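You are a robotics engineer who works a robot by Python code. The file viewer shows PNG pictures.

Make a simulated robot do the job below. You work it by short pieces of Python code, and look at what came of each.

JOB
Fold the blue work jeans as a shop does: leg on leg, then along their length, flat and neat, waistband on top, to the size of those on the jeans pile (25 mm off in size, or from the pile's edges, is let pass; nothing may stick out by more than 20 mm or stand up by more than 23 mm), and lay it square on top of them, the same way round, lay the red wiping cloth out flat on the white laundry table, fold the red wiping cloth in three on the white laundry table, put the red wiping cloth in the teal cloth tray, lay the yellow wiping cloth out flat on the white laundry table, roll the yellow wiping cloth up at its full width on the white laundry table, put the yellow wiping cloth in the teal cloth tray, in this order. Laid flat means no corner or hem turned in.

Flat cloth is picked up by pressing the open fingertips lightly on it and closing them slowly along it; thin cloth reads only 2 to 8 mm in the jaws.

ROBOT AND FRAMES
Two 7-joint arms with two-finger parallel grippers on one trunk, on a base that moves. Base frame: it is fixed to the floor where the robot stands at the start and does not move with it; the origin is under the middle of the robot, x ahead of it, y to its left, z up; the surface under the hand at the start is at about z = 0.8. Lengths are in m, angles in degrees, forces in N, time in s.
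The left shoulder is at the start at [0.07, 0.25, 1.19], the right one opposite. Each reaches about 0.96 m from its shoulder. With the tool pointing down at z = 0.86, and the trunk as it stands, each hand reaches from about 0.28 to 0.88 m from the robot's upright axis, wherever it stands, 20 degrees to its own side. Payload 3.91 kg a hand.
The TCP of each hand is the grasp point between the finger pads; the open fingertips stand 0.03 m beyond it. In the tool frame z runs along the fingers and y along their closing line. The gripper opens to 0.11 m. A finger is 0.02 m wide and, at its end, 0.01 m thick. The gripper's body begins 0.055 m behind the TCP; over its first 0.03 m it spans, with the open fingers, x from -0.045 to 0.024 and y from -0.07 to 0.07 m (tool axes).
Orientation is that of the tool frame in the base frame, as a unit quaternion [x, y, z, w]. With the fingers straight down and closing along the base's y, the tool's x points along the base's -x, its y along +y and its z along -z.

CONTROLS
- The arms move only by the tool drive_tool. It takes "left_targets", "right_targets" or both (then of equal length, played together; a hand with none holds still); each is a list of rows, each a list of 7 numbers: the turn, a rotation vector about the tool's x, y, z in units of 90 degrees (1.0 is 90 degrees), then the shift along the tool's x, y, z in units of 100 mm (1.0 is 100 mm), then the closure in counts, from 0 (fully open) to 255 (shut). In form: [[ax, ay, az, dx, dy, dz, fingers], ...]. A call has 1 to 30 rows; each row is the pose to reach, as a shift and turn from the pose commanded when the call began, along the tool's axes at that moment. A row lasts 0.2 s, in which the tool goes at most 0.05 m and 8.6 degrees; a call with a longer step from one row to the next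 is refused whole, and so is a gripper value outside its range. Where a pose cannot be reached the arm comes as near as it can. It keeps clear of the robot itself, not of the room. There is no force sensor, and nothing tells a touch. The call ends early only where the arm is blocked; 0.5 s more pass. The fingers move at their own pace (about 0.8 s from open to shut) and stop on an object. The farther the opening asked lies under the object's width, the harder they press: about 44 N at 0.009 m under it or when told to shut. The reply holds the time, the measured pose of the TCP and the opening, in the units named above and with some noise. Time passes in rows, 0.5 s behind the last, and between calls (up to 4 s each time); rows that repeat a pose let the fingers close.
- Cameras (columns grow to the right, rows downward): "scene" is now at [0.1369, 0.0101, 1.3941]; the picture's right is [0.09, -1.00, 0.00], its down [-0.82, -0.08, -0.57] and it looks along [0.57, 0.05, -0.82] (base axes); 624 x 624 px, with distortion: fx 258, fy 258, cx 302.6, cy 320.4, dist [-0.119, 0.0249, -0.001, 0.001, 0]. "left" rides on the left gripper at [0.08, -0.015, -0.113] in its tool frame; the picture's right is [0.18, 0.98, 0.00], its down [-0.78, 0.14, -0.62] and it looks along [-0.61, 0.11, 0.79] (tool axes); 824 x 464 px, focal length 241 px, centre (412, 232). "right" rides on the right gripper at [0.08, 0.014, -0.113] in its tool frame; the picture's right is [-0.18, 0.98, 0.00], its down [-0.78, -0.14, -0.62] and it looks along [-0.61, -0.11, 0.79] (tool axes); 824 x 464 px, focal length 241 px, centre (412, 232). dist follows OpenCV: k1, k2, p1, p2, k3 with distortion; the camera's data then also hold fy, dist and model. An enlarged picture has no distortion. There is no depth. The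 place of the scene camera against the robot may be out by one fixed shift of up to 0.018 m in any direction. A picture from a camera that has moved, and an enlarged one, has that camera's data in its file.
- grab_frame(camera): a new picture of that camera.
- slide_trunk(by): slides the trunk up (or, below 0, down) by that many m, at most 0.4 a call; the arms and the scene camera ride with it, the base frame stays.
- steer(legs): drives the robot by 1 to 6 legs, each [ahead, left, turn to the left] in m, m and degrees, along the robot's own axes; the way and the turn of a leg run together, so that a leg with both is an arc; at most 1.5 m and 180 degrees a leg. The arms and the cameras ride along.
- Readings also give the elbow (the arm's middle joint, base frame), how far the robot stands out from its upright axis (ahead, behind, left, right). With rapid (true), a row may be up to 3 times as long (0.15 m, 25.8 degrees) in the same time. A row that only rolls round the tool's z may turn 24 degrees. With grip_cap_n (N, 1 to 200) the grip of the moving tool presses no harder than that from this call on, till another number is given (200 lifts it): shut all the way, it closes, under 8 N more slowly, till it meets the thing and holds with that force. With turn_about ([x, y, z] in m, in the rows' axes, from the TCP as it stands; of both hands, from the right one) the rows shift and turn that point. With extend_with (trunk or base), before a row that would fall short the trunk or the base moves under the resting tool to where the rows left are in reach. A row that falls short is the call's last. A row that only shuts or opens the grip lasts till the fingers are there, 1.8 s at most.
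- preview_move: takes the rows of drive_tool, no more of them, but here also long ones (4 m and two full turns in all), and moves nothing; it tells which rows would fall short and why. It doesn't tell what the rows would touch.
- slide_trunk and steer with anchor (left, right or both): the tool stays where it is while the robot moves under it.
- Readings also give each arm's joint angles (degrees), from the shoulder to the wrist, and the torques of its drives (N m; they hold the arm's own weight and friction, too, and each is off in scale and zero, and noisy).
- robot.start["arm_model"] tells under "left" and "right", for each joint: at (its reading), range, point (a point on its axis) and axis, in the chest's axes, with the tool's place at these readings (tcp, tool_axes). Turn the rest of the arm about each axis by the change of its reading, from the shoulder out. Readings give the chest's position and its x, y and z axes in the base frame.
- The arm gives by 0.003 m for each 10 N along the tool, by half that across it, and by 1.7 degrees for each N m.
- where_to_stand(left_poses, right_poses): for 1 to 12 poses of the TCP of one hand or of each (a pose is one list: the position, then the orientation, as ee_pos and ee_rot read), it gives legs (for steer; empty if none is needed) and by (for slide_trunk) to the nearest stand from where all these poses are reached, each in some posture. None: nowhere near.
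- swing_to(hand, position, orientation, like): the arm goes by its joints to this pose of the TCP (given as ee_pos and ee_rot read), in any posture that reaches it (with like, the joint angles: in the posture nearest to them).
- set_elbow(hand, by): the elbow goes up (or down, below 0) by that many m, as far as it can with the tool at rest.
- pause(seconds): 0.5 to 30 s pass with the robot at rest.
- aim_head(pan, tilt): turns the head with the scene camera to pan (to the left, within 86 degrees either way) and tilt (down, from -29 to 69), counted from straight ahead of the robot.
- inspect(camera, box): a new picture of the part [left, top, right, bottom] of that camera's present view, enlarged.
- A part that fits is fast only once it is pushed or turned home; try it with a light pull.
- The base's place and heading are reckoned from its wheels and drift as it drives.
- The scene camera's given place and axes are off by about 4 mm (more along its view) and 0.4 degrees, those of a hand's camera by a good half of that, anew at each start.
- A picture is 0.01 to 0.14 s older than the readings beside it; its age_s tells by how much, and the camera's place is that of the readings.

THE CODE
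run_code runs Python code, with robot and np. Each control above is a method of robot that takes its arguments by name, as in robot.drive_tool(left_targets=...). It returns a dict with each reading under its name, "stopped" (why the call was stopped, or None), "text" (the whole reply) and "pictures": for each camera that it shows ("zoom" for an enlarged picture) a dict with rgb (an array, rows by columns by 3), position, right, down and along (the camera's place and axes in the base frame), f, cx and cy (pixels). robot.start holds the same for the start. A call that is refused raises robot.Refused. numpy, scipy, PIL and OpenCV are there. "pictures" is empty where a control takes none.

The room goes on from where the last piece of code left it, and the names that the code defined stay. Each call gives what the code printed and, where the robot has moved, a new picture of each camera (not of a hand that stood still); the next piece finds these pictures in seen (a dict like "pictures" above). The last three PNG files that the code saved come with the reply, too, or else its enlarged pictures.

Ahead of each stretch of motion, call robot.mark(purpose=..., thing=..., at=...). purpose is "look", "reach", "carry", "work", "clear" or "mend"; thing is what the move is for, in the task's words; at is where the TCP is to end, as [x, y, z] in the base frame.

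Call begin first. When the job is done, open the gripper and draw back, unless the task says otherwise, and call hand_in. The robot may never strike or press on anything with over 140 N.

Request:
begin()

```text
The code runs in /workdir/runs/start0.
time: 0.0
left_ee_pos: [0.3472, 0.5077, 1.1375]
left_ee_rot: [0.001, 1.0, -0.002, -0.001]
left_gripper_width: 0.11
left_joint angles: [-53.9, 82.1, 81.8, 123.6, 102.0, -115.4, 28.7]
left_joint torques: [5.72, 14.05, 7.69, -1.27, -0.21, 0.12, 0.06]
left_elbow: [0.0435, 0.6473, 1.1648]
right_ee_pos: [0.5017, 0.0046, 1.1137]
right_ee_rot: [0.001, 1.0, -0.001, -0.001]
right_gripper_width: 0.1103
right_joint angles: [87.8, 16.4, -70.1, 103.4, -87.7, 109.2, -93.0]
right_joint torques: [23.71, 0.38, 9.42, -1.5, -0.24, -0.22, -0.19]
right_elbow: [0.4582, -0.3461, 1.1824]
trunk travel left (down, up): [-0.625, 0.315]
robot x, y, heading: [-0.0031, 0.0009, 0.0]
stands out: [0.546, 0.29, 0.721, 0.414]
chest position: [0.0044, 0.0027, 1.1897]
chest axes: [[1.0, 0.0, -0.003], [0.0, 1.0, -0.0017], [0.003, 0.0017, 1.0]]
head pan, tilt: [5.3, 55.0]
at 0 s; pictures: scene, right, left
```

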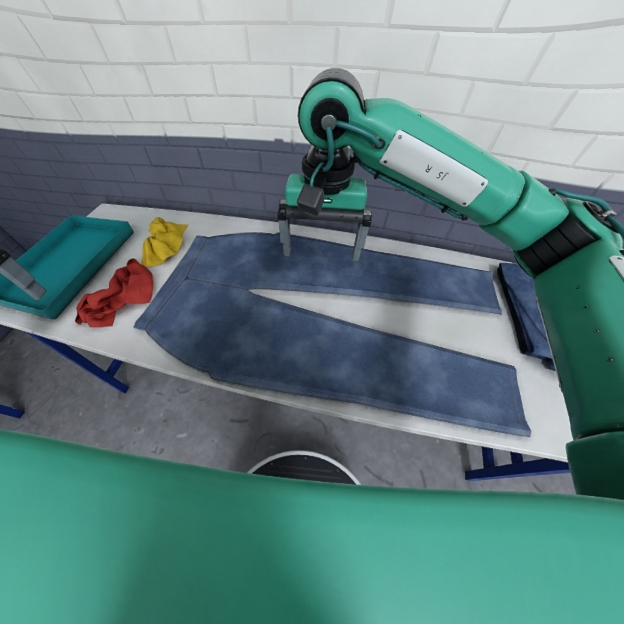

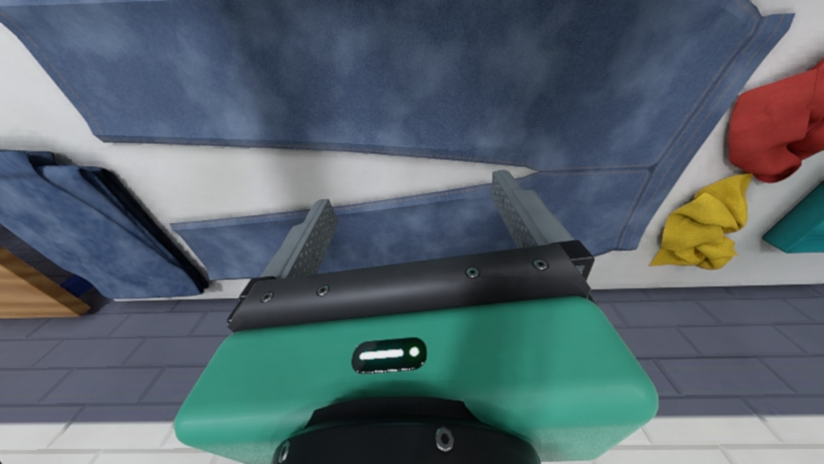

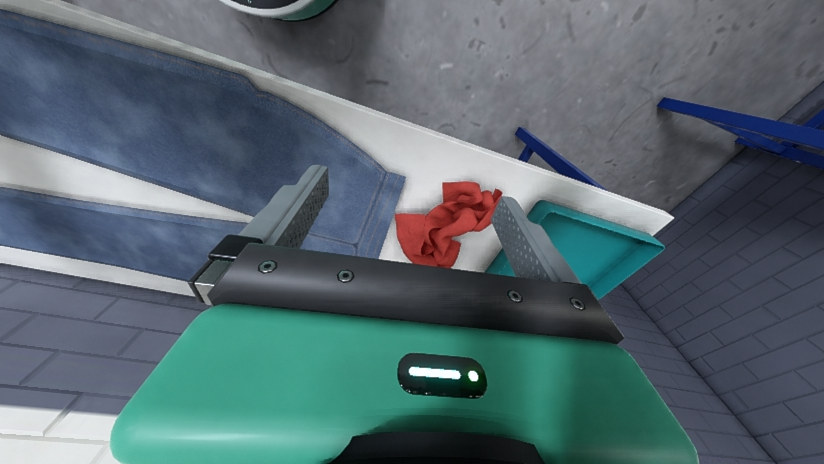

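```python
import numpy as np, cv2, json
from PIL import Image
print(robot.start.keys())
for k,v in robot.start.items():
    if k not in('pictures','text'): print(k,v)
for c,p in robot.start['pictures'].items():
    print(c,{k:(v if k!='rgb' else v.shape) for k,v in p.items()})
print([m for m in dir(robot) if not m.startswith('_')])
a=robot.inspect(camera='scene',box=[0,170,312,482])
b=robot.inspect(camera='scene',box=[312,170,624,482])
print({k:(v if k!='rgb' else v.shape) for k,v in a['pictures']['zoom'].items()})
```

```text
dict_keys(['stopped', 'text', 'time', 'left_ee_pos', 'left_ee_rot', 'left_gripper_width', 'left_joint angles', 'left_joint torques', 'left_elbow', 'right_ee_pos', 'right_ee_rot', 'right_gripper_width', 'right_joint angles', 'right_joint torques', 'right_elbow', 'trunk travel left (down, up)', 'robot x, y, heading', 'stands out', 'chest position', 'chest axes', 'head pan, tilt', 'pictures', 'arm_model'])
stopped None
time 0.0
left_ee_pos [0.3472, 0.5077, 1.1375]
left_ee_rot [0.001, 1.0, -0.002, -0.001]
left_gripper_width 0.11
left_joint angles [-53.9, 82.1, 81.8, 123.6, 102.0, -115.4, 28.7]
left_joint torques [5.72, 14.05, 7.69, -1.27, -0.21, 0.12, 0.06]
left_elbow [0.0435, 0.6473, 1.1648]
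right_ee_pos [0.5017, 0.0046, 1.1137]
right_ee_rot [0.001, 1.0, -0.001, -0.001]
right_gripper_width 0.1103
right_joint angles [87.8, 16.4, -70.1, 103.4, -87.7, 109.2, -93.0]
right_joint torques [23.71, 0.38, 9.42, -1.5, -0.24, -0.22, -0.19]
right_elbow [0.4582, -0.3461, 1.1824]
trunk travel left (down, up) [-0.625, 0.315]
robot x, y, heading [-0.0031, 0.0009, 0.0]
stands out [0.546, 0.29, 0.721, 0.414]
chest position [0.0044, 0.0027, 1.1897]
chest axes [[1.0, 0.0, -0.003], [0.0, 1.0, -0.0017], [0.003, 0.0017, 1.0]]
head pan, tilt [5.3, 55.0]
arm_model {'left': {'at': [-53.92, 82.1, 81.84, 123.59, 101.98, -115.4, 28.71], 'range': [[-66.0, 170.0], [-23.0, 147.0], [-147.0, 147.0], [2.0, 144.0], [-164.0, 164.0], [-115.0, 115.0], [-172.0, 172.0]], 'point': [[0.0665, 0.1723, 0.0008], [0.0665, 0.2479, 0.001], [0.0532, 0.3668, -0.0086], [0.0396, 0.6469, -0.0215], [0.141, 0.6133, 0.0334], [0.3397, 0.5038, 0.1421], [0.34, 0.5039, 0.0871]], 'axis': [[0.0, -1.0, -0.0017], [0.5913, 0.0014, -0.8064], [0.1108, -0.9907, 0.0795], [0.472, -0.018, -0.8814], [-0.7899, 0.4354, -0.4319], [-0.481, -0.8767, -0.0042], [-0.0049, -0.0021, 1.0]], 'slides': [False, False, False, False, False, False, False], 'tcp': [0.3406, 0.5042, -0.0479], 'tool_axes': [[-1.0, 0.0006, -0.0049], [0.0006, 1.0, 0.0021], [0.0049, 0.0021, -1.0]]}, 'right': {'at': [87.8, 16.39, -70.1, 103.35, -87.67, 109.19, -93.03], 'range': [[-66.0, 170.0], [-23.0, 147.0], [-147.0, 147.0], [2.0, 144.0], [-164.0, 164.0], [-115.0, 115.0], [-172.0, 172.0]], 'point': [[0.0665, -0.1765, 0.0002], [0.0665, -0.2521, 0.0001], [0.1815, -0.2859, -0.004], [0.4555, -0.3469, -0.007], [0.4812, -0.2367, 0.0331], [0.4934, 0.0004, 0.1164], [0.4936, 0.0005, 0.0614]], 'axis': [[0.0, -1.0, -0.0017], [-0.0354, 0.0017, -0.9994], [0.9587, -0.2822, -0.0345], [-0.0627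, -0.3282, 0.9425], [0.0484, 0.9423, 0.3313], [-0.9986, 0.053, -0.0048], [0.0049, 0.0025, -1.0]], 'slides': [False, False, False, False, False, False, False], 'tcp': [0.4943, 0.0009, -0.0736], 'tool_axes': [[-1.0, 0.0002, -0.0049], [0.0001, 1.0, 0.0025], [0.0049, 0.0025, -1.0]]}}
scene {'position': array([0.1369, 0.0101, 1.3941]), 'right': array([ 0.0922, -0.9957,  0.0015]), 'down': array([-0.8178, -0.0766, -0.5703]), 'along': array([ 0.568 ,  0.0514, -0.8214]), 'f': 258.0, 'cx': 302.6, 'cy': 320.4, 'fy': 258.0, 'dist': array([-0.119 ,  0.0249, -0.001 ,  0.001 ,  0.    ]), 'model': 'radial', 'age_s': 0.021, 'rgb': (624, 624, 3)}
right {'position': array([0.4214, 0.0184, 1.2265]), 'right': array([ 1.793e-01,  9.838e-01, -1.000e-04]), 'down': array([ 0.7754, -0.1413,  0.6155]), 'along': array([ 0.6054, -0.1105, -0.7882]), 'f': 240.8, 'cx': 412.0, 'cy': 232.0, 'age_s': 0.014, 'rgb': (464, 824, 3)}
left {'position': array([0.2663, 0.4932, 1.252 ]), 'right': array([-1.78e-01,  9.84e-01, -8.00e-04]), 'down': array([0.7766, 0.1409, 0.614 ]), 'along': array([ 0.6043,  0.1086, -0.7893]), 'f': 240.8, 'cx': 412.0, 'cy': 232.0, 'age_s': 0.03, 'rgb': (464, 824, 3)}
['Refused', 'start']
{'position': array([0.1369, 0.0101, 1.3941]), 'right': array([ 0.0922, -0.9957,  0.0015]), 'down': array([-0.8178, -0.0766, -0.5703]), 'along': array([ 0.568 ,  0.0514, -0.8214]), 'f': 441.1, 'cx': 607.3, 'cy': 298.9, 'age_s': 0.021, 'rgb': (624, 624, 3)}
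at 0 s; pictures: 002_zoom.png, 003_zoom.png
```

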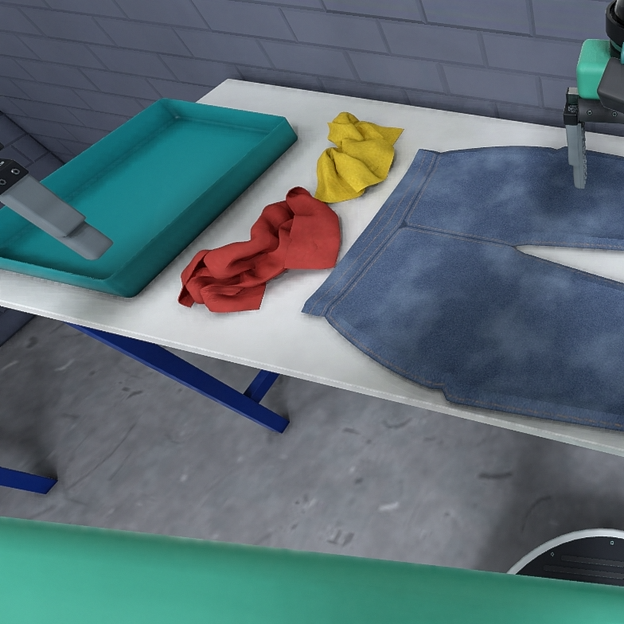

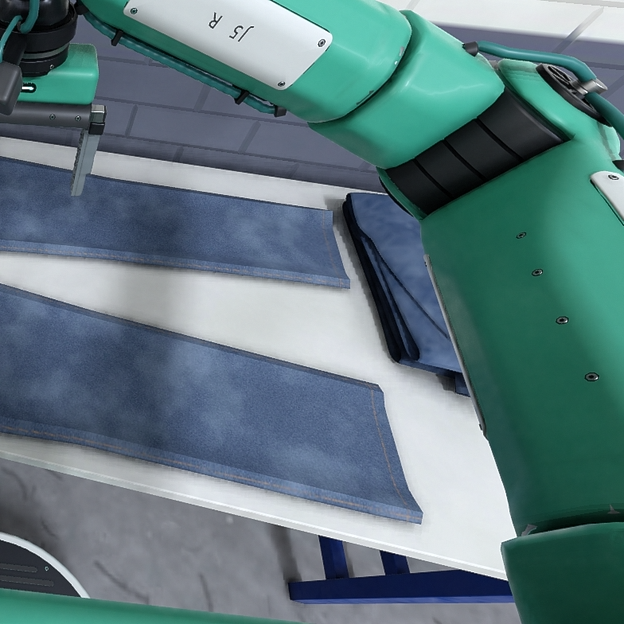

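```python
from scipy.spatial.transform import Rotation as Rot
def proj(p,P):
    P=np.asarray(P,float); d=P-p['position']
    z=d@p['along']; x=(d@p['right'])/z; y=(d@p['down'])/z
    if 'dist' in p and p['dist'] is not None:
        k1,k2,p1,p2,k3=p['dist']; r2=x*x+y*y; rad=1+k1*r2+k2*r2**2+k3*r2**3
        x,y=x*rad+2*p1*x*y+p2*(r2+2*x*x), y*rad+p1*(r2+2*y*y)+2*p2*x*y
    u=p['f']*x+p['cx']; v=p.get('fy',p['f'])*y+p['cy']
    u=np.where(z>0,u,-1e4)
    return np.stack([u,v],-1)
def ray(p,u,v):
    if 'dist' in p and p['dist'] is not None:
        K=np.array([[p['f'],0,p['cx']],[0,p.get('fy',p['f']),p['cy']],[0,0,1.]])
        x,y=cv2.undistortPointsIter(np.array([[[u,v]]],float),K,np.array(p['dist']),None,None,(3,100,1e-9))[0,0]
    else:
        x=(u-p['cx'])/p['f']; y=(v-p['cy'])/p['f']
    d=p['along']+x*p['right']+y*p['down']; return d/np.linalg.norm(d)
def bp(p,u,v,z=0.8):
    d=ray(p,u,v); return p['position']+d*(z-p['position'][2])/d[2]
def tri(obs):
    A=np.zeros((3,3));b=np.zeros(3)
    for p,u,v in obs:
        d=ray(p,u,v);M=np.eye(3)-np.outer(d,d);A+=M;b+=M@p['position']
    X=np.linalg.solve(A,b)
    return X,[float(np.linalg.norm(np.cross(X-p['position'],ray(p,u,v)))) for p,u,v in obs]
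def ortho(p,xr,yr,z=0.8,res=0.002,grid=0.1,name=None):
    xs=np.arange(xr[1],xr[0],-res); ys=np.arange(yr[1],yr[0],-res)
    X,Y=np.meshgrid(xs,ys,indexing='ij')
    uv=proj(p,np.stack([X,Y,np.full_like(X,z)],-1)).astype(np.float32)
    im=cv2.remap(np.ascontiguousarray(p['rgb']),uv[...,0],uv[...,1],cv2.INTER_CUBIC)
    if grid:
        o=im.copy()
        for x in np.arange(np.ceil(xr[0]/grid)*grid,xr[1],grid):
            r=int(round((xr[1]-x)/res)); cv2.line(o,(0,r),(im.shape[1],r),(255,255,0),1)
        for y in np.arange(np.ceil(yr[0]/grid)*grid,yr[1],grid):
            c=int(round((yr[1]-y)/res)); cv2.line(o,(c,0),(c,im.shape[0]),(255,255,0),1)
        im=cv2.addWeighted(im,0.72,o,0.28,0)
        for x in np.arange(np.ceil(xr[0]/grid)*grid,xr[1],grid):
            r=int(round((xr[1]-x)/res)); cv2.putText(im,'%.2f'%x,(0,r-2),0,0.4,(255,0,255),1)
        for y in np.arange(np.ceil(yr[0]/grid)*grid,yr[1],grid):
            c=int(round((yr[1]-y)/res)); cv2.putText(im,'%.2f'%y,(c+1,11),0,0.4,(255,0,255),1)
    if name: Image.fromarray(im).save(name)
    return im
S0=robot.start['pictures']
ortho(S0['scene'],(0.1,1.1),(-1.2,1.3),name='o1.png')
ortho(S0['right'],(0.1,1.1),(-1.2,1.3),name='o2.png')
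ortho(S0['left'],(0.1,1.1),(-1.2,1.3),name='o3.png')
print(tri([(S0['scene'],134,327),(S0['right'],795,13),(S0['left'],405,177)]))
print(tri([(S0['scene'],249,290),(S0['right'],538,171)]))
print(tri([(S0['scene'],515,367),(S0['right'],103,141)]))
print(tri([(S0['scene'],501,313),(S0['right'],171,224)]))
```

```text
(array([0.47587829, 0.51904556, 0.80511887]), [0.007006585653261493, 0.005440692033247874, 0.003276776004332461])
(array([0.65730449, 0.22573707, 0.78507267]), [0.0015127077616575934, 0.0015127077616576019])
(array([ 0.45616212, -0.54759579,  0.78724467]), [0.0012858721846306918, 0.0012858721846307614])
(array([ 0.63341256, -0.55940995,  0.79789905]), [0.00014305852180765367, 0.00014305852180781034])
at 0 s; pictures: o1.png, o2.png, o3.png
```

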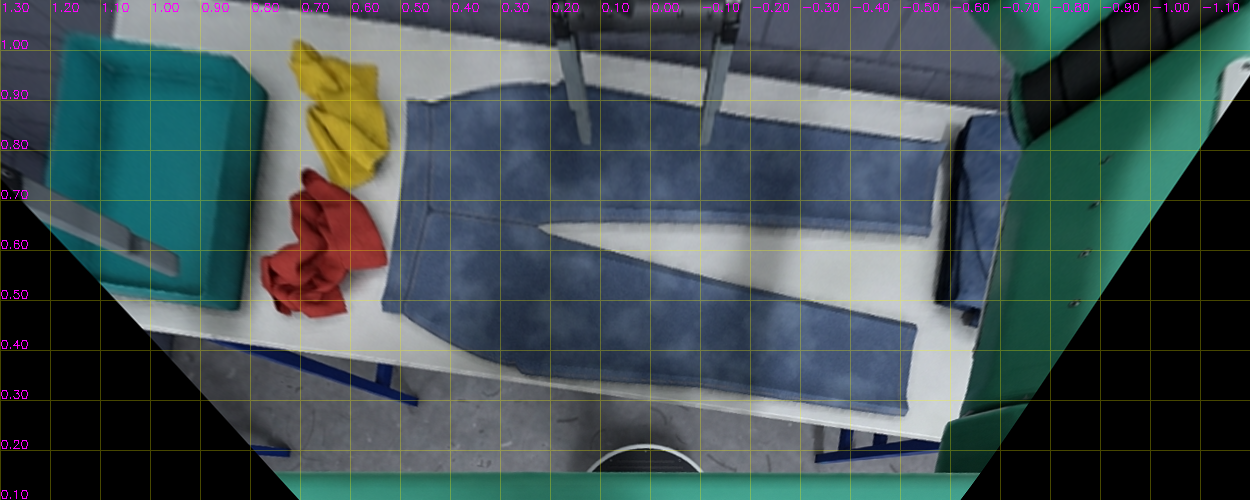

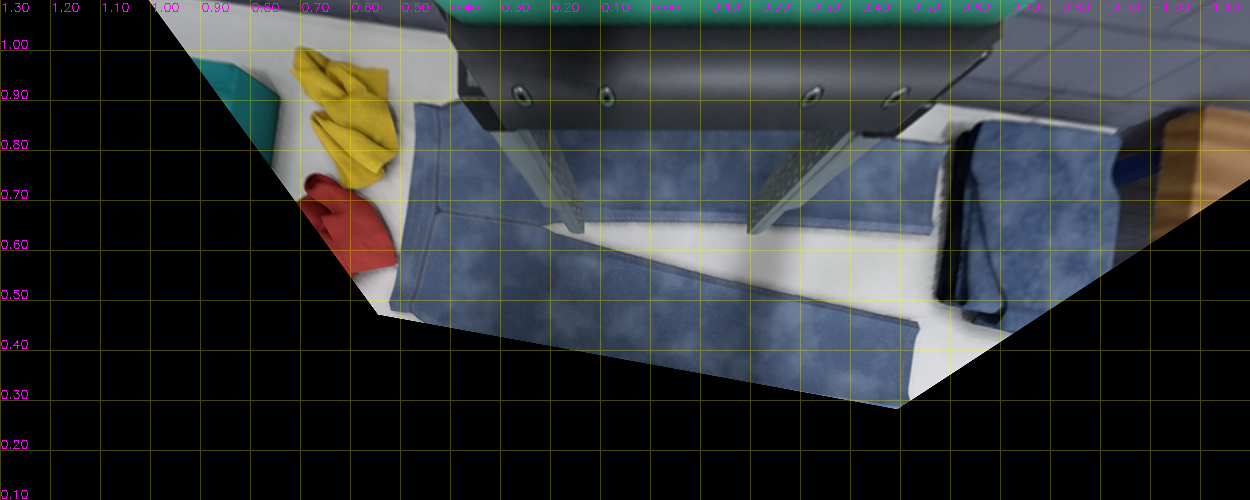

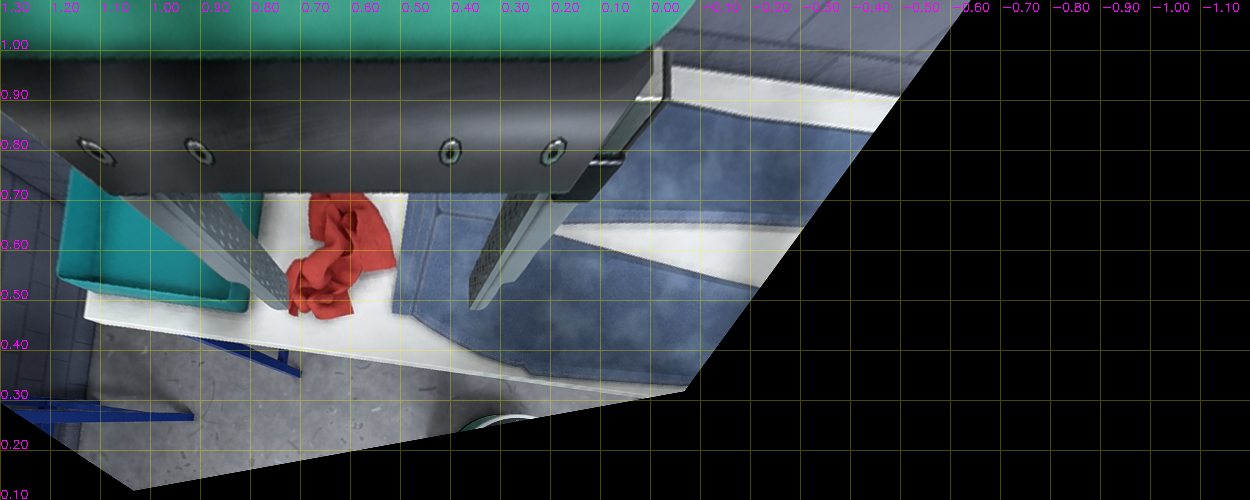

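```python
a=robot.inspect(camera='right',box=[0,120,240,320])
print(a['pictures']['zoom']['rgb'].shape)
b=robot.inspect(camera='scene',box=[470,250,590,400])
zr=a['pictures']['zoom']; zs=b['pictures']['zoom']
Image.fromarray(zr['rgb']).save('zr.png');Image.fromarray(zs['rgb']).save('zs.png')
ortho(zr,(0.3,1.0),(-1.1,-0.4),z=0.84,res=0.001,name='o1.png')
```

```text
(464, 824, 3)
at 0 s; pictures: zr.png, zs.png, o1.png
```

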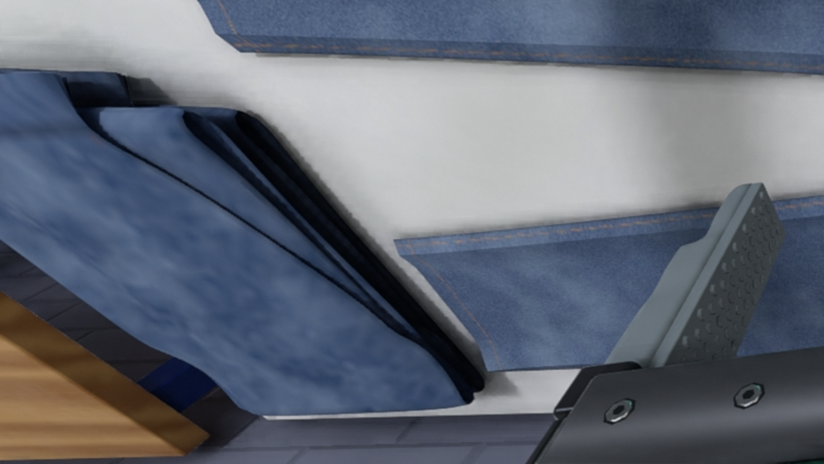

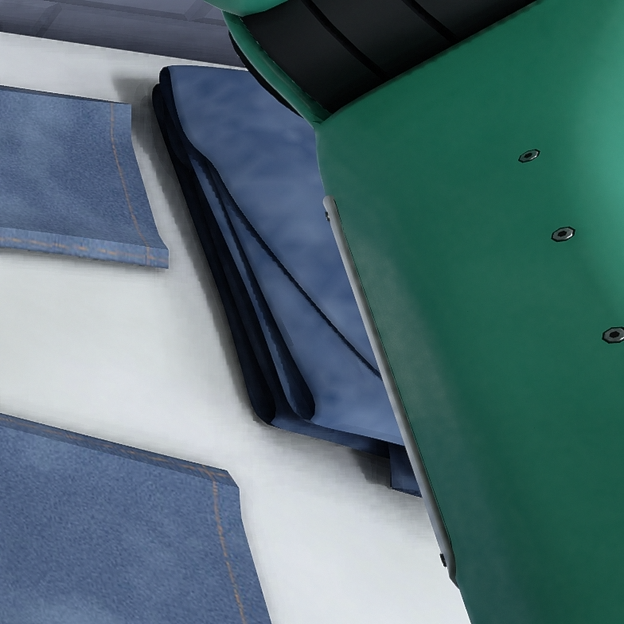

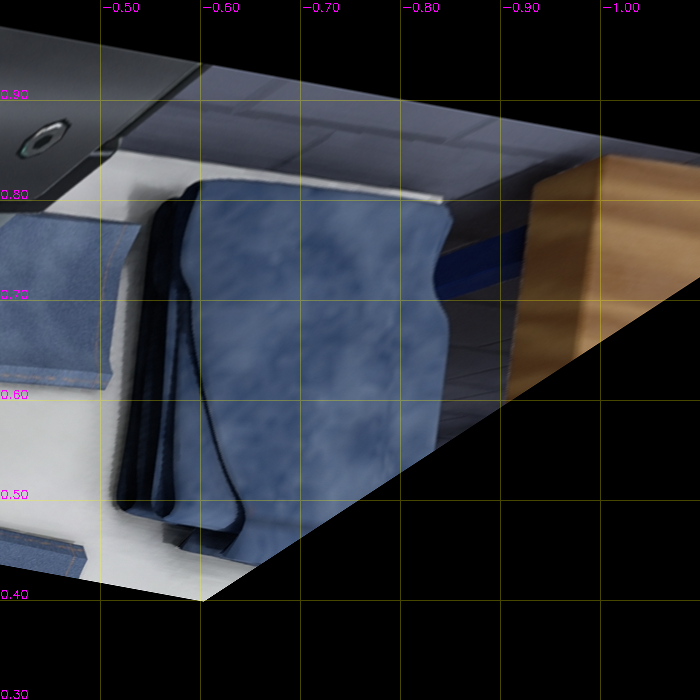

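```python
TH=np.radians(-7.6)
def T2B(u,v,z=0.0):
    u=np.asarray(u,float);v=np.asarray(v,float)
    return np.stack([u*np.cos(TH)-v*np.sin(TH),u*np.sin(TH)+v*np.cos(TH),np.zeros_like(u)+z],-1)
def B2T(P):
    P=np.asarray(P,float)
    return np.stack([P[...,0]*np.cos(TH)+P[...,1]*np.sin(TH),-P[...,0]*np.sin(TH)+P[...,1]*np.cos(TH),P[...,2]],-1)
def zoom(cam,box):
    return robot.inspect(camera=cam,box=[int(b) for b in box])['pictures']['zoom']
def frame(cam):
    return robot.grab_frame(camera=cam)['pictures'][cam]
def tortho(ps,ur,vr,z=0.8,res=0.001,grid=0.05,name=None,gain=1.0):
    if isinstance(ps,dict): ps=[ps]
    us=np.arange(ur[1],ur[0],-res); vs=np.arange(vr[1],vr[0],-res)
    U,V=np.meshgrid(us,vs,indexing='ij'); P=T2B(U,V,z)
    im=np.zeros(U.shape+(3,),np.uint8); best=np.full(U.shape,-1.0)
    for p in ps:
        uv=proj(p,P).astype(np.float32); h,w=p['rgb'].shape[:2]
        m=np.minimum(np.minimum(uv[...,0],w-1-uv[...,0]),np.minimum(uv[...,1],h-1-uv[...,1]))
        sc=np.where(m>0,p['f']/1000+np.minimum(m,100)/1000,-1)
        t=cv2.remap(np.ascontiguousarray(p['rgb']),uv[...,0]-0.5,uv[...,1]-0.5,cv2.INTER_LINEAR)
        k=sc>best; im[k]=t[k]; best[k]=sc[k]
    if gain!=1: im=(255*(im/255.)**(1/gain)).astype(np.uint8)
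    if grid:
        o=im.copy()
        gu=np.arange(np.ceil(ur[0]/grid)*grid,ur[1],grid); gv=np.arange(np.ceil(vr[0]/grid)*grid,vr[1],grid)
        for x in gu:
            r=int(round((ur[1]-x)/res)); cv2.line(o,(0,r),(im.shape[1],r),(255,160,0),1)
        for y in gv:
            c=int(round((vr[1]-y)/res)); cv2.line(o,(c,0),(c,im.shape[0]),(255,160,0),1)
        im=cv2.addWeighted(im,0.72,o,0.28,0)
        for x in gu:
            r=int(round((ur[1]-x)/res)); cv2.putText(im,'%.2f'%x,(0,r-2),0,0.38,(255,0,255),1)
        for y in gv:
            c=int(round((vr[1]-y)/res)); cv2.putText(im,'%.2f'%y,(c+1,11),0,0.38,(255,0,255),1)
    if name: Image.fromarray(im).save(name)
    return im
def tiles(cam,ur,vr,z=0.8,size=150):
    f=frame(cam); h,w=f['rgb'].shape[:2]
    U,V=np.meshgrid(np.linspace(*ur,40),np.linspace(*vr,40)); uv=proj(f,T2B(U,V,z)).reshape(-1,2)
    uv=uv[(uv[:,0]>=0)&(uv[:,0]<w)&(uv[:,1]>=0)&(uv[:,1]<h)]
    out=[f]
    if len(uv)==0: return out
    sx=size; sy=size*h/w
    x0,y0=uv.min(0);x1,y1=uv.max(0)
    nx=max(1,int(np.ceil((x1-x0)/(sx*0.85))));ny=max(1,int(np.ceil((y1-y0)/(sy*0.85))))
    for i in range(nx):
        for j in range(ny):
            cx=x0+(i+.5)*(x1-x0)/nx; cy=y0+(j+.5)*(y1-y0)/ny
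            if not np.any((abs(uv[:,0]-cx)<sx/2)&(abs(uv[:,1]-cy)<sy/2)): continue
            l=np.clip(cx-sx/2,0,w-sx);t=np.clip(cy-sy/2,0,h-sy)
            out.append(zoom(cam,[l,t,l+sx,t+sy]))
    return out
import time;t0=time.time()
TS0=tiles('scene',(0.25,1.0),(-0.8,1.25))
TR0=tiles('right',(0.25,1.0),(-1.0,0.9),size=280)
TL0=tiles('left',(0.25,1.0),(-0.4,1.25),size=280)
print(len(TS0),len(TR0),len(TL0),time.time()-t0)
tortho(TS0,(0.25,1.0),(-0.65,0.75),name='o1.png')
tortho(TR0,(0.25,1.0),(-0.65,0.75),name='o2.png')
tortho(TL0,(0.25,1.0),(-0.65,0.75),name='o3.png');
```

```text
16 13 13 36.474512338638306
at 0 s; pictures: o1.png, o2.png, o3.png
```

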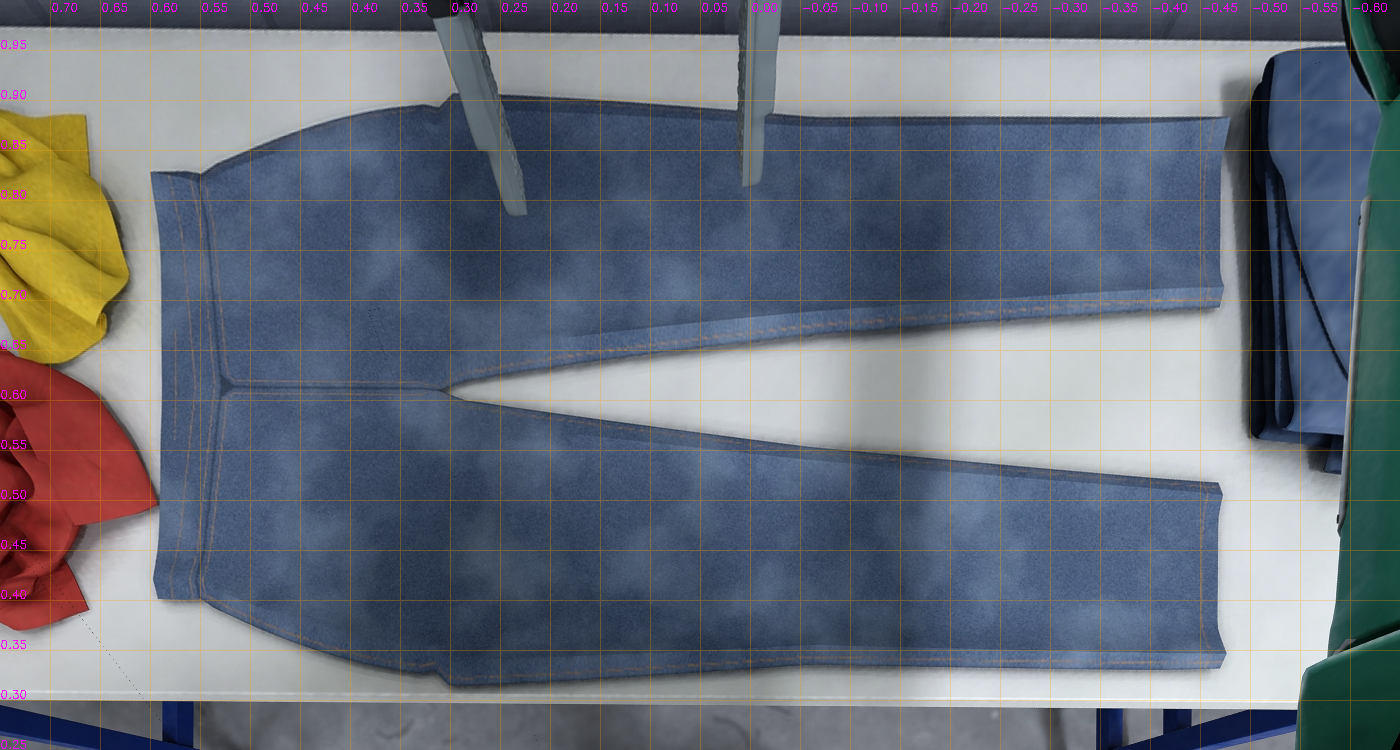

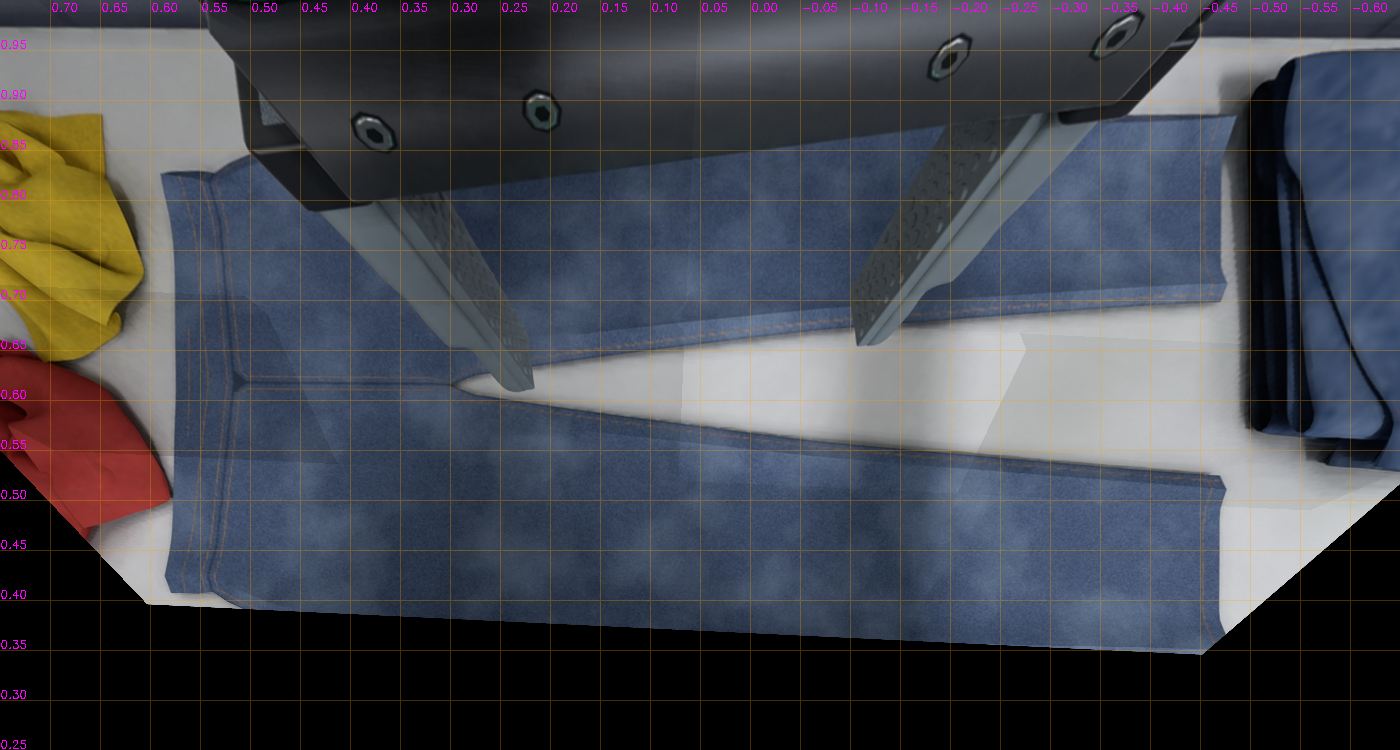

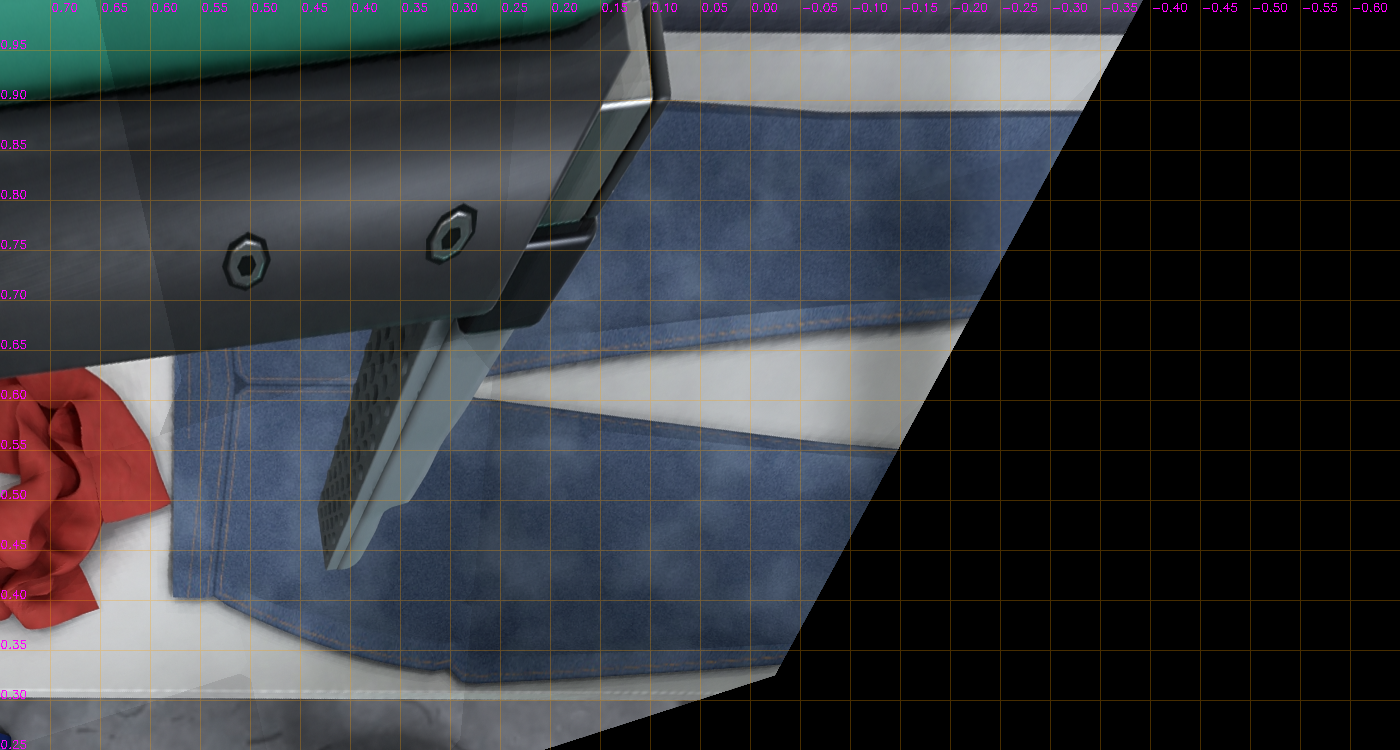

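```python
from scipy.optimize import least_squares
UR=(0.25,1.0);VR=(-0.65,1.25)
IS=tortho(TS0,UR,VR,grid=0);IR=tortho(TR0,UR,VR,grid=0);IL=tortho(TL0,UR,VR,grid=0)
def px2T(r,c,ur=UR,vr=VR,res=0.001): return ur[1]-r*res, vr[1]-c*res
def T2px(u,v,ur=UR,vr=VR,res=0.001): return int(round((ur[1]-u)/res)),int(round((vr[1]-v)/res))
def match(A,B,u,v,h=22,s=25):
    r,c=T2px(u,v)
    g=lambda I: cv2.GaussianBlur(cv2.cvtColor(I,cv2.COLOR_RGB2GRAY).astype(np.float32),(0,0),1.2)
    t=g(A[r-h:r+h+1,c-h:c+h+1]); w=g(B[r-h-s:r+h+s+1,c-h-s:c+h+s+1])
    m=cv2.matchTemplate(w,t,cv2.TM_CCOEFF_NORMED); i,j=np.unravel_index(m.argmax(),m.shape)
    return u-(i-s)*0.001,v-(j-s)*0.001,m.max()
feats={'yoke':(0.613,0.523),'crotch':(0.609,0.305),'wfar':(0.828,0.597),'wfar2':(0.826,0.549),'wnear':(0.402,0.592),'wnear2':(0.401,0.548),'hn_in':(0.517,-0.468),'hf_in':(0.693,-0.468),'hf_out':(0.882,-0.478),'redc':(0.495,0.592),'redc2':(0.391,0.661),'yelc':(0.885,0.665),'notch':(0.32,0.305)}
for k,(u,v) in feats.items():
    print(k,(u,v),np.round(match(IS,IR,u,v),3),np.round(match(IS,IL,u,v),3))
tortho(TS0,(0.25,1.0),(0.5,1.3),name='o1.png');tortho(TL0,(0.25,1.0),(0.5,1.3),name='o2.png');
```

```text
yoke (0.613, 0.523) [0.617 0.51  0.99 ] [0.615 0.509 0.981]
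crotch (0.609, 0.305) [0.616 0.296 0.969] [0.613 0.283 0.622]
wfar (0.828, 0.597) [0.828 0.586 0.994] [0.853 0.618 0.644]
wfar2 (0.826, 0.549) [0.826 0.537 0.995] [0.851 0.574 0.188]
wnear (0.402, 0.592) [0.418 0.581 0.879] [0.403 0.578 0.993]
wnear2 (0.401, 0.548) [0.417 0.549 0.883] [0.403 0.539 0.988]
hn_in (0.517, -0.468) [ 0.524 -0.47   0.991] [ 0.542 -0.443  0.   ]
hf_in (0.693, -0.468) [ 0.7   -0.467  0.944] [ 0.718 -0.443  0.   ]
hf_out (0.882, -0.478) [ 0.885 -0.478  0.955] [ 0.907 -0.453  0.   ]
redc (0.495, 0.592) [0.503 0.578 0.99 ] [0.496 0.582 0.973]
redc2 (0.391, 0.661) [0.416 0.636 0.386] [0.392 0.652 0.998]
yelc (0.885, 0.665) [0.886 0.649 0.998] [0.91  0.69  0.561]
notch (0.32, 0.305) [0.345 0.33  0.   ] [0.324 0.296 0.986]
at 0 s; pictures: o1.png, o2.png
```

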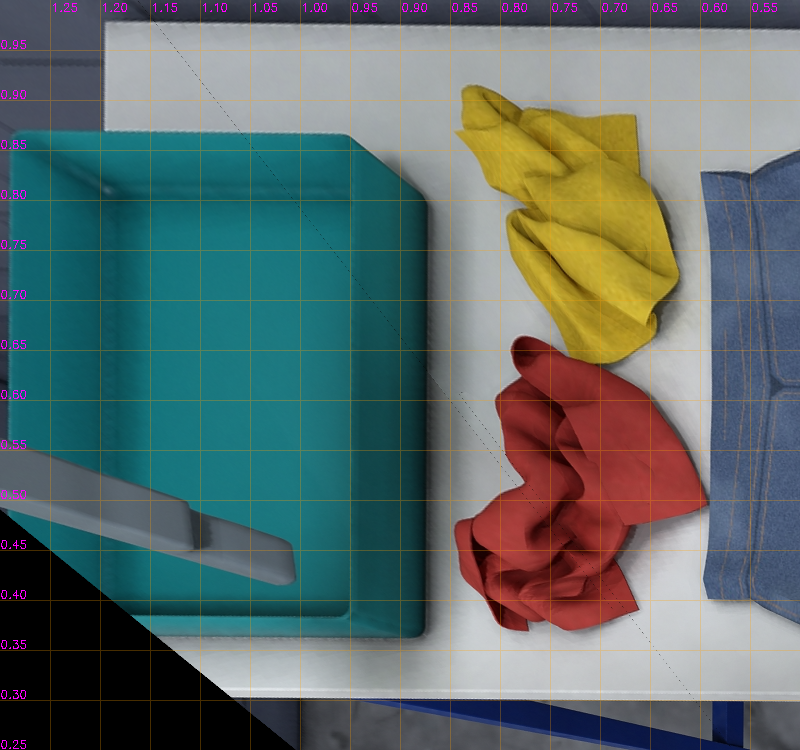

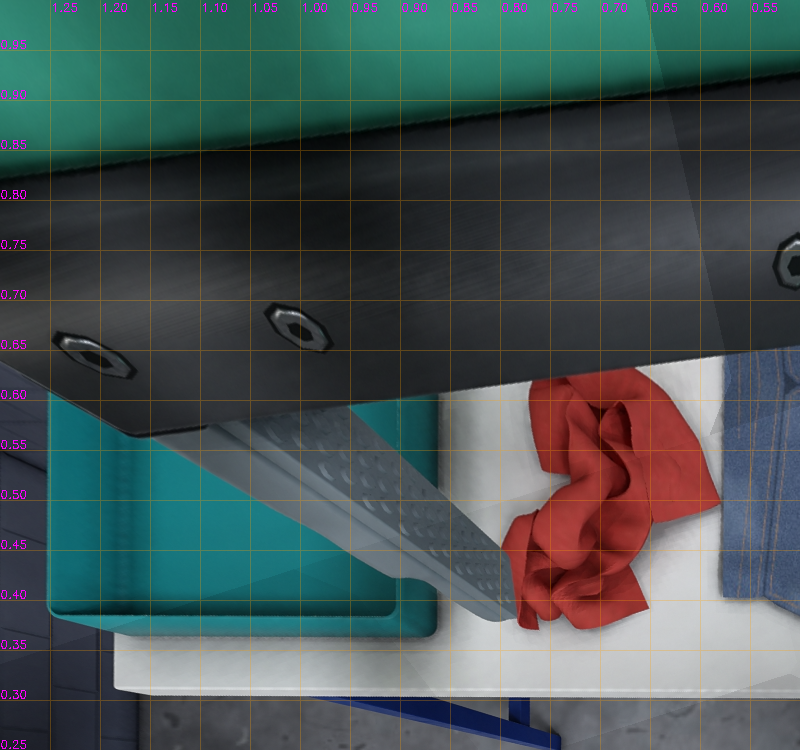

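```python
obs={ # name: {cam:(u,v)} on plane z=0.8
'yoke':dict(scene=(0.613,0.523),right=(0.617,0.510),left=(0.615,0.509)),
'crotch':dict(scene=(0.609,0.305),right=(0.616,0.296)),
'wfar':dict(scene=(0.828,0.597),right=(0.828,0.586)),
'wfar2':dict(scene=(0.826,0.549),right=(0.826,0.537)),
'wnear':dict(scene=(0.402,0.592),left=(0.403,0.578)),
'wnear2':dict(scene=(0.401,0.548),left=(0.403,0.539)),
'hn':dict(scene=(0.517,-0.468),right=(0.524,-0.470)),
'hf':dict(scene=(0.693,-0.468),right=(0.700,-0.467)),
'hfo':dict(scene=(0.882,-0.478),right=(0.885,-0.478)),
'red':dict(scene=(0.495,0.592),right=(0.503,0.578),left=(0.496,0.582)),
'red2':dict(scene=(0.391,0.661),left=(0.392,0.652)),
'yel':dict(scene=(0.885,0.665),right=(0.886,0.649)),
'notch':dict(scene=(0.32,0.305),left=(0.324,0.296))}
cams=['scene','right','left']; names=list(obs)
def res(x):
    r=[];z0=x[18]
    for i,c in enumerate(cams):
        r+=list(x[6*i:6*i+3]/(0.010 if c=='scene' else 0.0025)); r+=list(x[6*i+3:6*i+6]/np.radians(0.4 if c=='scene' else 0.25))
    for j,n in enumerate(names):
        X=x[19+3*j:22+3*j]; r.append((X[2]-z0)/0.003)
        for c,(u,v) in obs[n].items():
            i=cams.index(c);o=S0[c]['position'];d=T2B(u,v,0.8)-o;d/=np.linalg.norm(d)
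            d=Rot.from_rotvec(x[6*i+3:6*i+6]).apply(d)
            r+=list(np.cross(X-o-x[6*i:6*i+3],d)/0.001)
    return r
x0=np.r_[np.zeros(18),0.8,np.concatenate([T2B(*obs[n]['scene'],0.8) for n in names])]
s=least_squares(res,x0);x=s.x
print(s.cost,x[18]);print(np.round(x[:18].reshape(3,6)*[1e3,1e3,1e3,57.3,57.3,57.3],2))
for j,n in enumerate(names): print(n,np.round(B2T(x[19+3*j:22+3*j]),3))
def quat(zdir,ydir):
    z=np.array(zdir,float);z/=np.linalg.norm(z);y=np.array(ydir,float);y-=z*(y@z);y/=np.linalg.norm(y)
    return Rot.from_matrix(np.stack([np.cross(y,z),y,z],1)).as_quat()
U=T2B(1,0);V=T2B(0,1);Z=np.array([0,0,1.])
for tilt in (0,25):
  zd=-Z*np.cos(np.radians(tilt))+U*np.sin(np.radians(tilt))
  r=robot.where_to_stand(left_poses=[list(T2B(0.85,0.45,0.83))+list(quat(zd,V)),list(T2B(0.36,0.45,0.84))+list(quat(-Z,V))],right_poses=[list(T2B(0.87,-0.36,0.83))+list(quat(zd,V)),list(T2B(0.35,-0.36,0.84))+list(quat(-Z,V))])
  print(r['text'])
r=robot.where_to_stand(left_poses=[list(T2B(1.02,0.25,0.83))+list(quat(-Z,V))],right_poses=[list(T2B(1.02,-0.25,0.83))+list(quat(-Z,V))]);print(r['text'])
r=robot.where_to_stand(left_poses=[list(T2B(0.95,0.25,0.83))+list(quat(-Z,V))],right_poses=[list(T2B(0.95,-0.25,0.83))+list(quat(-Z,V))]);print(r['text'])
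```

```text
8.115167182652094 0.7975039022489864
[[ 7.36 -7.64 -3.63 -0.06  0.15  0.15]
 [-2.18 -0.28  1.16  0.03  0.06  0.09]
 [ 1.72  0.75 -0.93  0.12 -0.01 -0.01]]
yoke [0.614 0.511 0.8  ]
crotch [0.615 0.298 0.796]
wfar [0.826 0.586 0.8  ]
wfar2 [0.825 0.539 0.799]
wnear [0.405 0.58  0.8  ]
wnear2 [0.406 0.541 0.796]
hn [ 0.523 -0.472  0.799]
hf [ 0.701 -0.474  0.796]
hfo [ 0.886 -0.481  0.798]
red [0.5   0.584 0.796]
red2 [0.396 0.655 0.795]
yel [0.888 0.657 0.796]
notch [0.326 0.297 0.797]
legs: [[0.3, 0.0, 0.0]]
by: 0.1
legs: [[0.225, 0.0, 0.0]]
by: 0.1
legs: [[0.3, -0.075, 0.0]]
by: -0.1
legs: [[0.3, -0.075, 0.0]]
by: -0.1
at 0 s; pictures: scene
```

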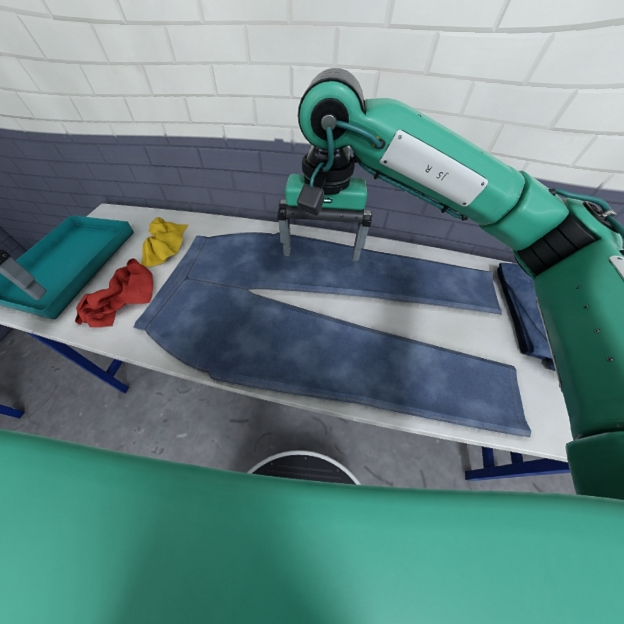

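```python
CAL={c:x[6*i:6*i+6].copy() for i,c in enumerate(cams)}
# keep corrections in camera-local axes for hand cameras, robot axes for the scene shift
def camR(p): return np.stack([p['right'],p['down'],p['along']],1)
CALL={c:(camR(S0[c]).T@CAL[c][:3],camR(S0[c]).T@CAL[c][3:]) for c in cams}
ST=dict(robot.start)
def fix(p,cam):
    q=dict(p);R=camR(p)
    if cam=='scene':
        h=np.radians(ST['robot x, y, heading'][2]); dp=Rot.from_rotvec([0,0,h]).apply(CAL[cam][:3])
    else: dp=R@CALL[cam][0]
    R2=Rot.from_rotvec(R@CALL[cam][1]).as_matrix()@R
    q['position']=p['position']+dp;q['right'],q['down'],q['along']=R2.T
    return q
def zoom(cam,box): return fix(robot.inspect(camera=cam,box=[int(b) for b in box])['pictures']['zoom'],cam)
def frame(cam): return fix(robot.grab_frame(camera=cam)['pictures'][cam],cam)
TS0=[fix(p,'scene') for p in TS0];TR0=[fix(p,'right') for p in TR0];TL0=[fix(p,'left') for p in TL0]
AM=robot.start['arm_model']
def fk(h,q,full=False):
    m=AM[h];R=np.eye(3);t=np.zeros(3);pts=[];axs=[]
    for i in range(7):
        a=np.array(m['axis'][i]);a=a/np.linalg.norm(a);p=np.array(m['point'][i])
        pts.append(R@p+t);axs.append(R@a)
        Ri=Rot.from_rotvec(a*np.radians(q[i]-m['at'][i])).as_matrix()
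        t=R@(p-Ri@p)+t;R=R@Ri
    P=R@np.array(m['tcp'])+t;A=R@np.array(m['tool_axes']).T
    return (P,A,np.array(pts),np.array(axs)) if full else (P,A)
def ik(h,P,A,q0,qn=None,it=200):
    lo,hi=np.array(AM[h]['range']).T;q=np.clip(np.array(q0,float),lo,hi);mid=(lo+hi)/2
    for k in range(it):
        p,a,pts,axs=fk(h,q,True)
        e=np.r_[P-p,0.3*Rot.from_matrix(A@a.T).as_rotvec()]
        J=np.r_[np.cross(axs,p-pts).T,0.3*axs.T]
        Ji=J.T@np.linalg.inv(J@J.T+1e-4*np.eye(6))
        g=-(((q-mid)/(hi-mid))**3)*0.08 if qn is None else np.radians(qn-q)*0.1
        if k>it-25: g=g*0
        dq=Ji@e+(np.eye(7)-Ji@J)@g
        dq*=min(1,0.25/np.abs(dq).max());q=np.clip(q+np.degrees(dq),lo,hi)
    return q,np.linalg.norm(e),pts
def ori(zd,yd): return Rot.from_quat(quat(zd,yd)).as_matrix()
def tiltdir(d,deg): return -Z*np.cos(np.radians(deg))+np.asarray(d)*np.sin(np.radians(deg))
def test(h,uvz,A,base,q0,dz=0):
    # base=(u,v,heading rel. table)
    Rb=Rot.from_rotvec([0,0,TH+np.radians(base[2])]).as_matrix();c=T2B(base[0],base[1],1.19+dz)+Rb@[0.0075,0.002,0]
    q,e,pts=ik(h,Rb.T@(T2B(*uvz)-c),Rb.T@A,q0)
    print(h,uvz,np.round(q),'err %.4f'%e,'elbow',np.round(B2T(Rb@pts[3]+c),2));return q
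for h in('left','right'):
    P,A,pts,axs=fk(h,[0]*7,True);print(h,np.round(pts,3),np.round(axs,2),P,A.round(2))
qL=np.array(AM['left']['at'])
for base,dz in (((0.11,0.055,0),0),((0.13,0.055,0),0.05)):
  q=test('left',(0.85,0.47,0.83),ori(-Z,U),base,qL,dz)
  q=test('left',(0.6,0.47,1.05),ori(tiltdir(U,15),U),base,q,dz)
  q=test('left',(0.36,0.47,0.85),ori(tiltdir(U,40),U),base,q,dz)
  q=test('right',(0.87,-0.36,0.83),ori(-Z,-U),base,[40,30,-60,70,90,-90,-80],dz)
  q=test('right',(0.6,-0.36,1.05),ori(tiltdir(U,15),-U),base,q,dz)
  q=test('right',(0.34,-0.36,0.85),ori(tiltdir(U,40),-U),base,q,dz)
ims=[]
for z in(0.85,):
    ims.append(np.hstack([tortho(TS0,(0.45,1.0),(-0.9,-0.4),z=z,gain=1.5),tortho(TR0,(0.45,1.0),(-0.9,-0.4),z=z,gain=1.5)]))
Image.fromarray(np.vstack(ims)).save('o1.png')
Image.fromarray(zoom('left',[150,0,450,170])['rgb']).save('o2.png')
```

```text
left [[ 0.066  0.172  0.001]
 [ 0.066  0.248  0.001]
 [ 0.067  0.248 -0.119]
 [ 0.088  0.249 -0.399]
 [ 0.068  0.249 -0.517]
 [ 0.069  0.249 -0.769]
 [ 0.069  0.249 -0.824]] [[ 0. -1. -0.]
 [ 1.  0.  0.]
 [-0. -0.  1.]
 [ 0. -1. -0.]
 [-0. -0.  1.]
 [ 0. -1. -0.]
 [-0. -0.  1.]] [ 0.06931476  0.24958386 -0.95907003] [[-1. -0.  0.]
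 [-0.  1.  0.]
 [-0.  0. -1.]]
right [[ 0.066 -0.176  0.   ]
 [ 0.067 -0.252  0.   ]
 [ 0.067 -0.252 -0.12 ]
 [ 0.088 -0.251 -0.4  ]
 [ 0.068 -0.251 -0.518]
 [ 0.069 -0.251 -0.77 ]
 [ 0.069 -0.251 -0.825]] [[ 0. -1. -0.]
 [-1.  0. -0.]
 [ 0.  0. -1.]
 [-0. -1. -0.]
 [ 0.  0. -1.]
 [-0. -1. -0.]
 [ 0.  0. -1.]] [ 0.0695068  -0.25051512 -0.95984233] [[-1.  0.  0.]
 [ 0.  1.  0.]
 [-0.  0. -1.]]
left (0.85, 0.47, 0.83) [-66. 147.  23.  59. 143. -50. -86.] err 0.1686 elbow [0.5  0.52 1.31]
left (0.6, 0.47, 1.05) [-20. 113.  15. 123.  95. -62. -48.] err 0.0000 elbow [0.26 0.67 1.34]
left (0.36, 0.47, 0.85) [ -0. 107. -77. 144. -38. -49.  31.] err 0.0268 elbow [0.19 0.69 1.29]
right (0.87, -0.36, 0.83) [ 67.  33. -65.  45.  68. -84. -81.] err 0.0000 elbow [ 0.5  -0.4   1.06]
right (0.6, -0.36, 1.05) [ 69.  81. -60. 123.  82. -89. -49.] err 0.0000 elbow [ 0.26 -0.59  1.17]
right (0.34, -0.36, 0.85) [ -1. 108. -81. 144. -44. -51.  34.] err 0.0336 elbow [ 0.19 -0.58  1.29]
left (0.85, 0.47, 0.83) [-66. 147.  20.  62. 145. -43. -86.] err 0.1986 elbow [0.52 0.52 1.36]
left (0.6, 0.47, 1.05) [-22. 111.   9. 126.  87. -57. -44.] err 0.0000 elbow [0.28 0.68 1.37]
left (0.36, 0.47, 0.85) [ -6.  99. -78. 141. -44. -53.  32.] err 0.0000 elbow [0.21 0.7  1.28]
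right (0.87, -0.36, 0.83) [ 62.  34. -64.  48.  67. -81. -80.] err 0.0000 elbow [ 0.51 -0.41  1.09]
right (0.6, -0.36, 1.05) [ 53.  83. -53. 126.  77. -82. -48.] err 0.0000 elbow [ 0.26 -0.59  1.21]
right (0.34, -0.36, 0.85) [ -7.  99. -81. 141. -49. -55.  35.] err 0.0000 elbow [ 0.21 -0.59  1.28]
at 0 s; pictures: o1.png, o2.png
```

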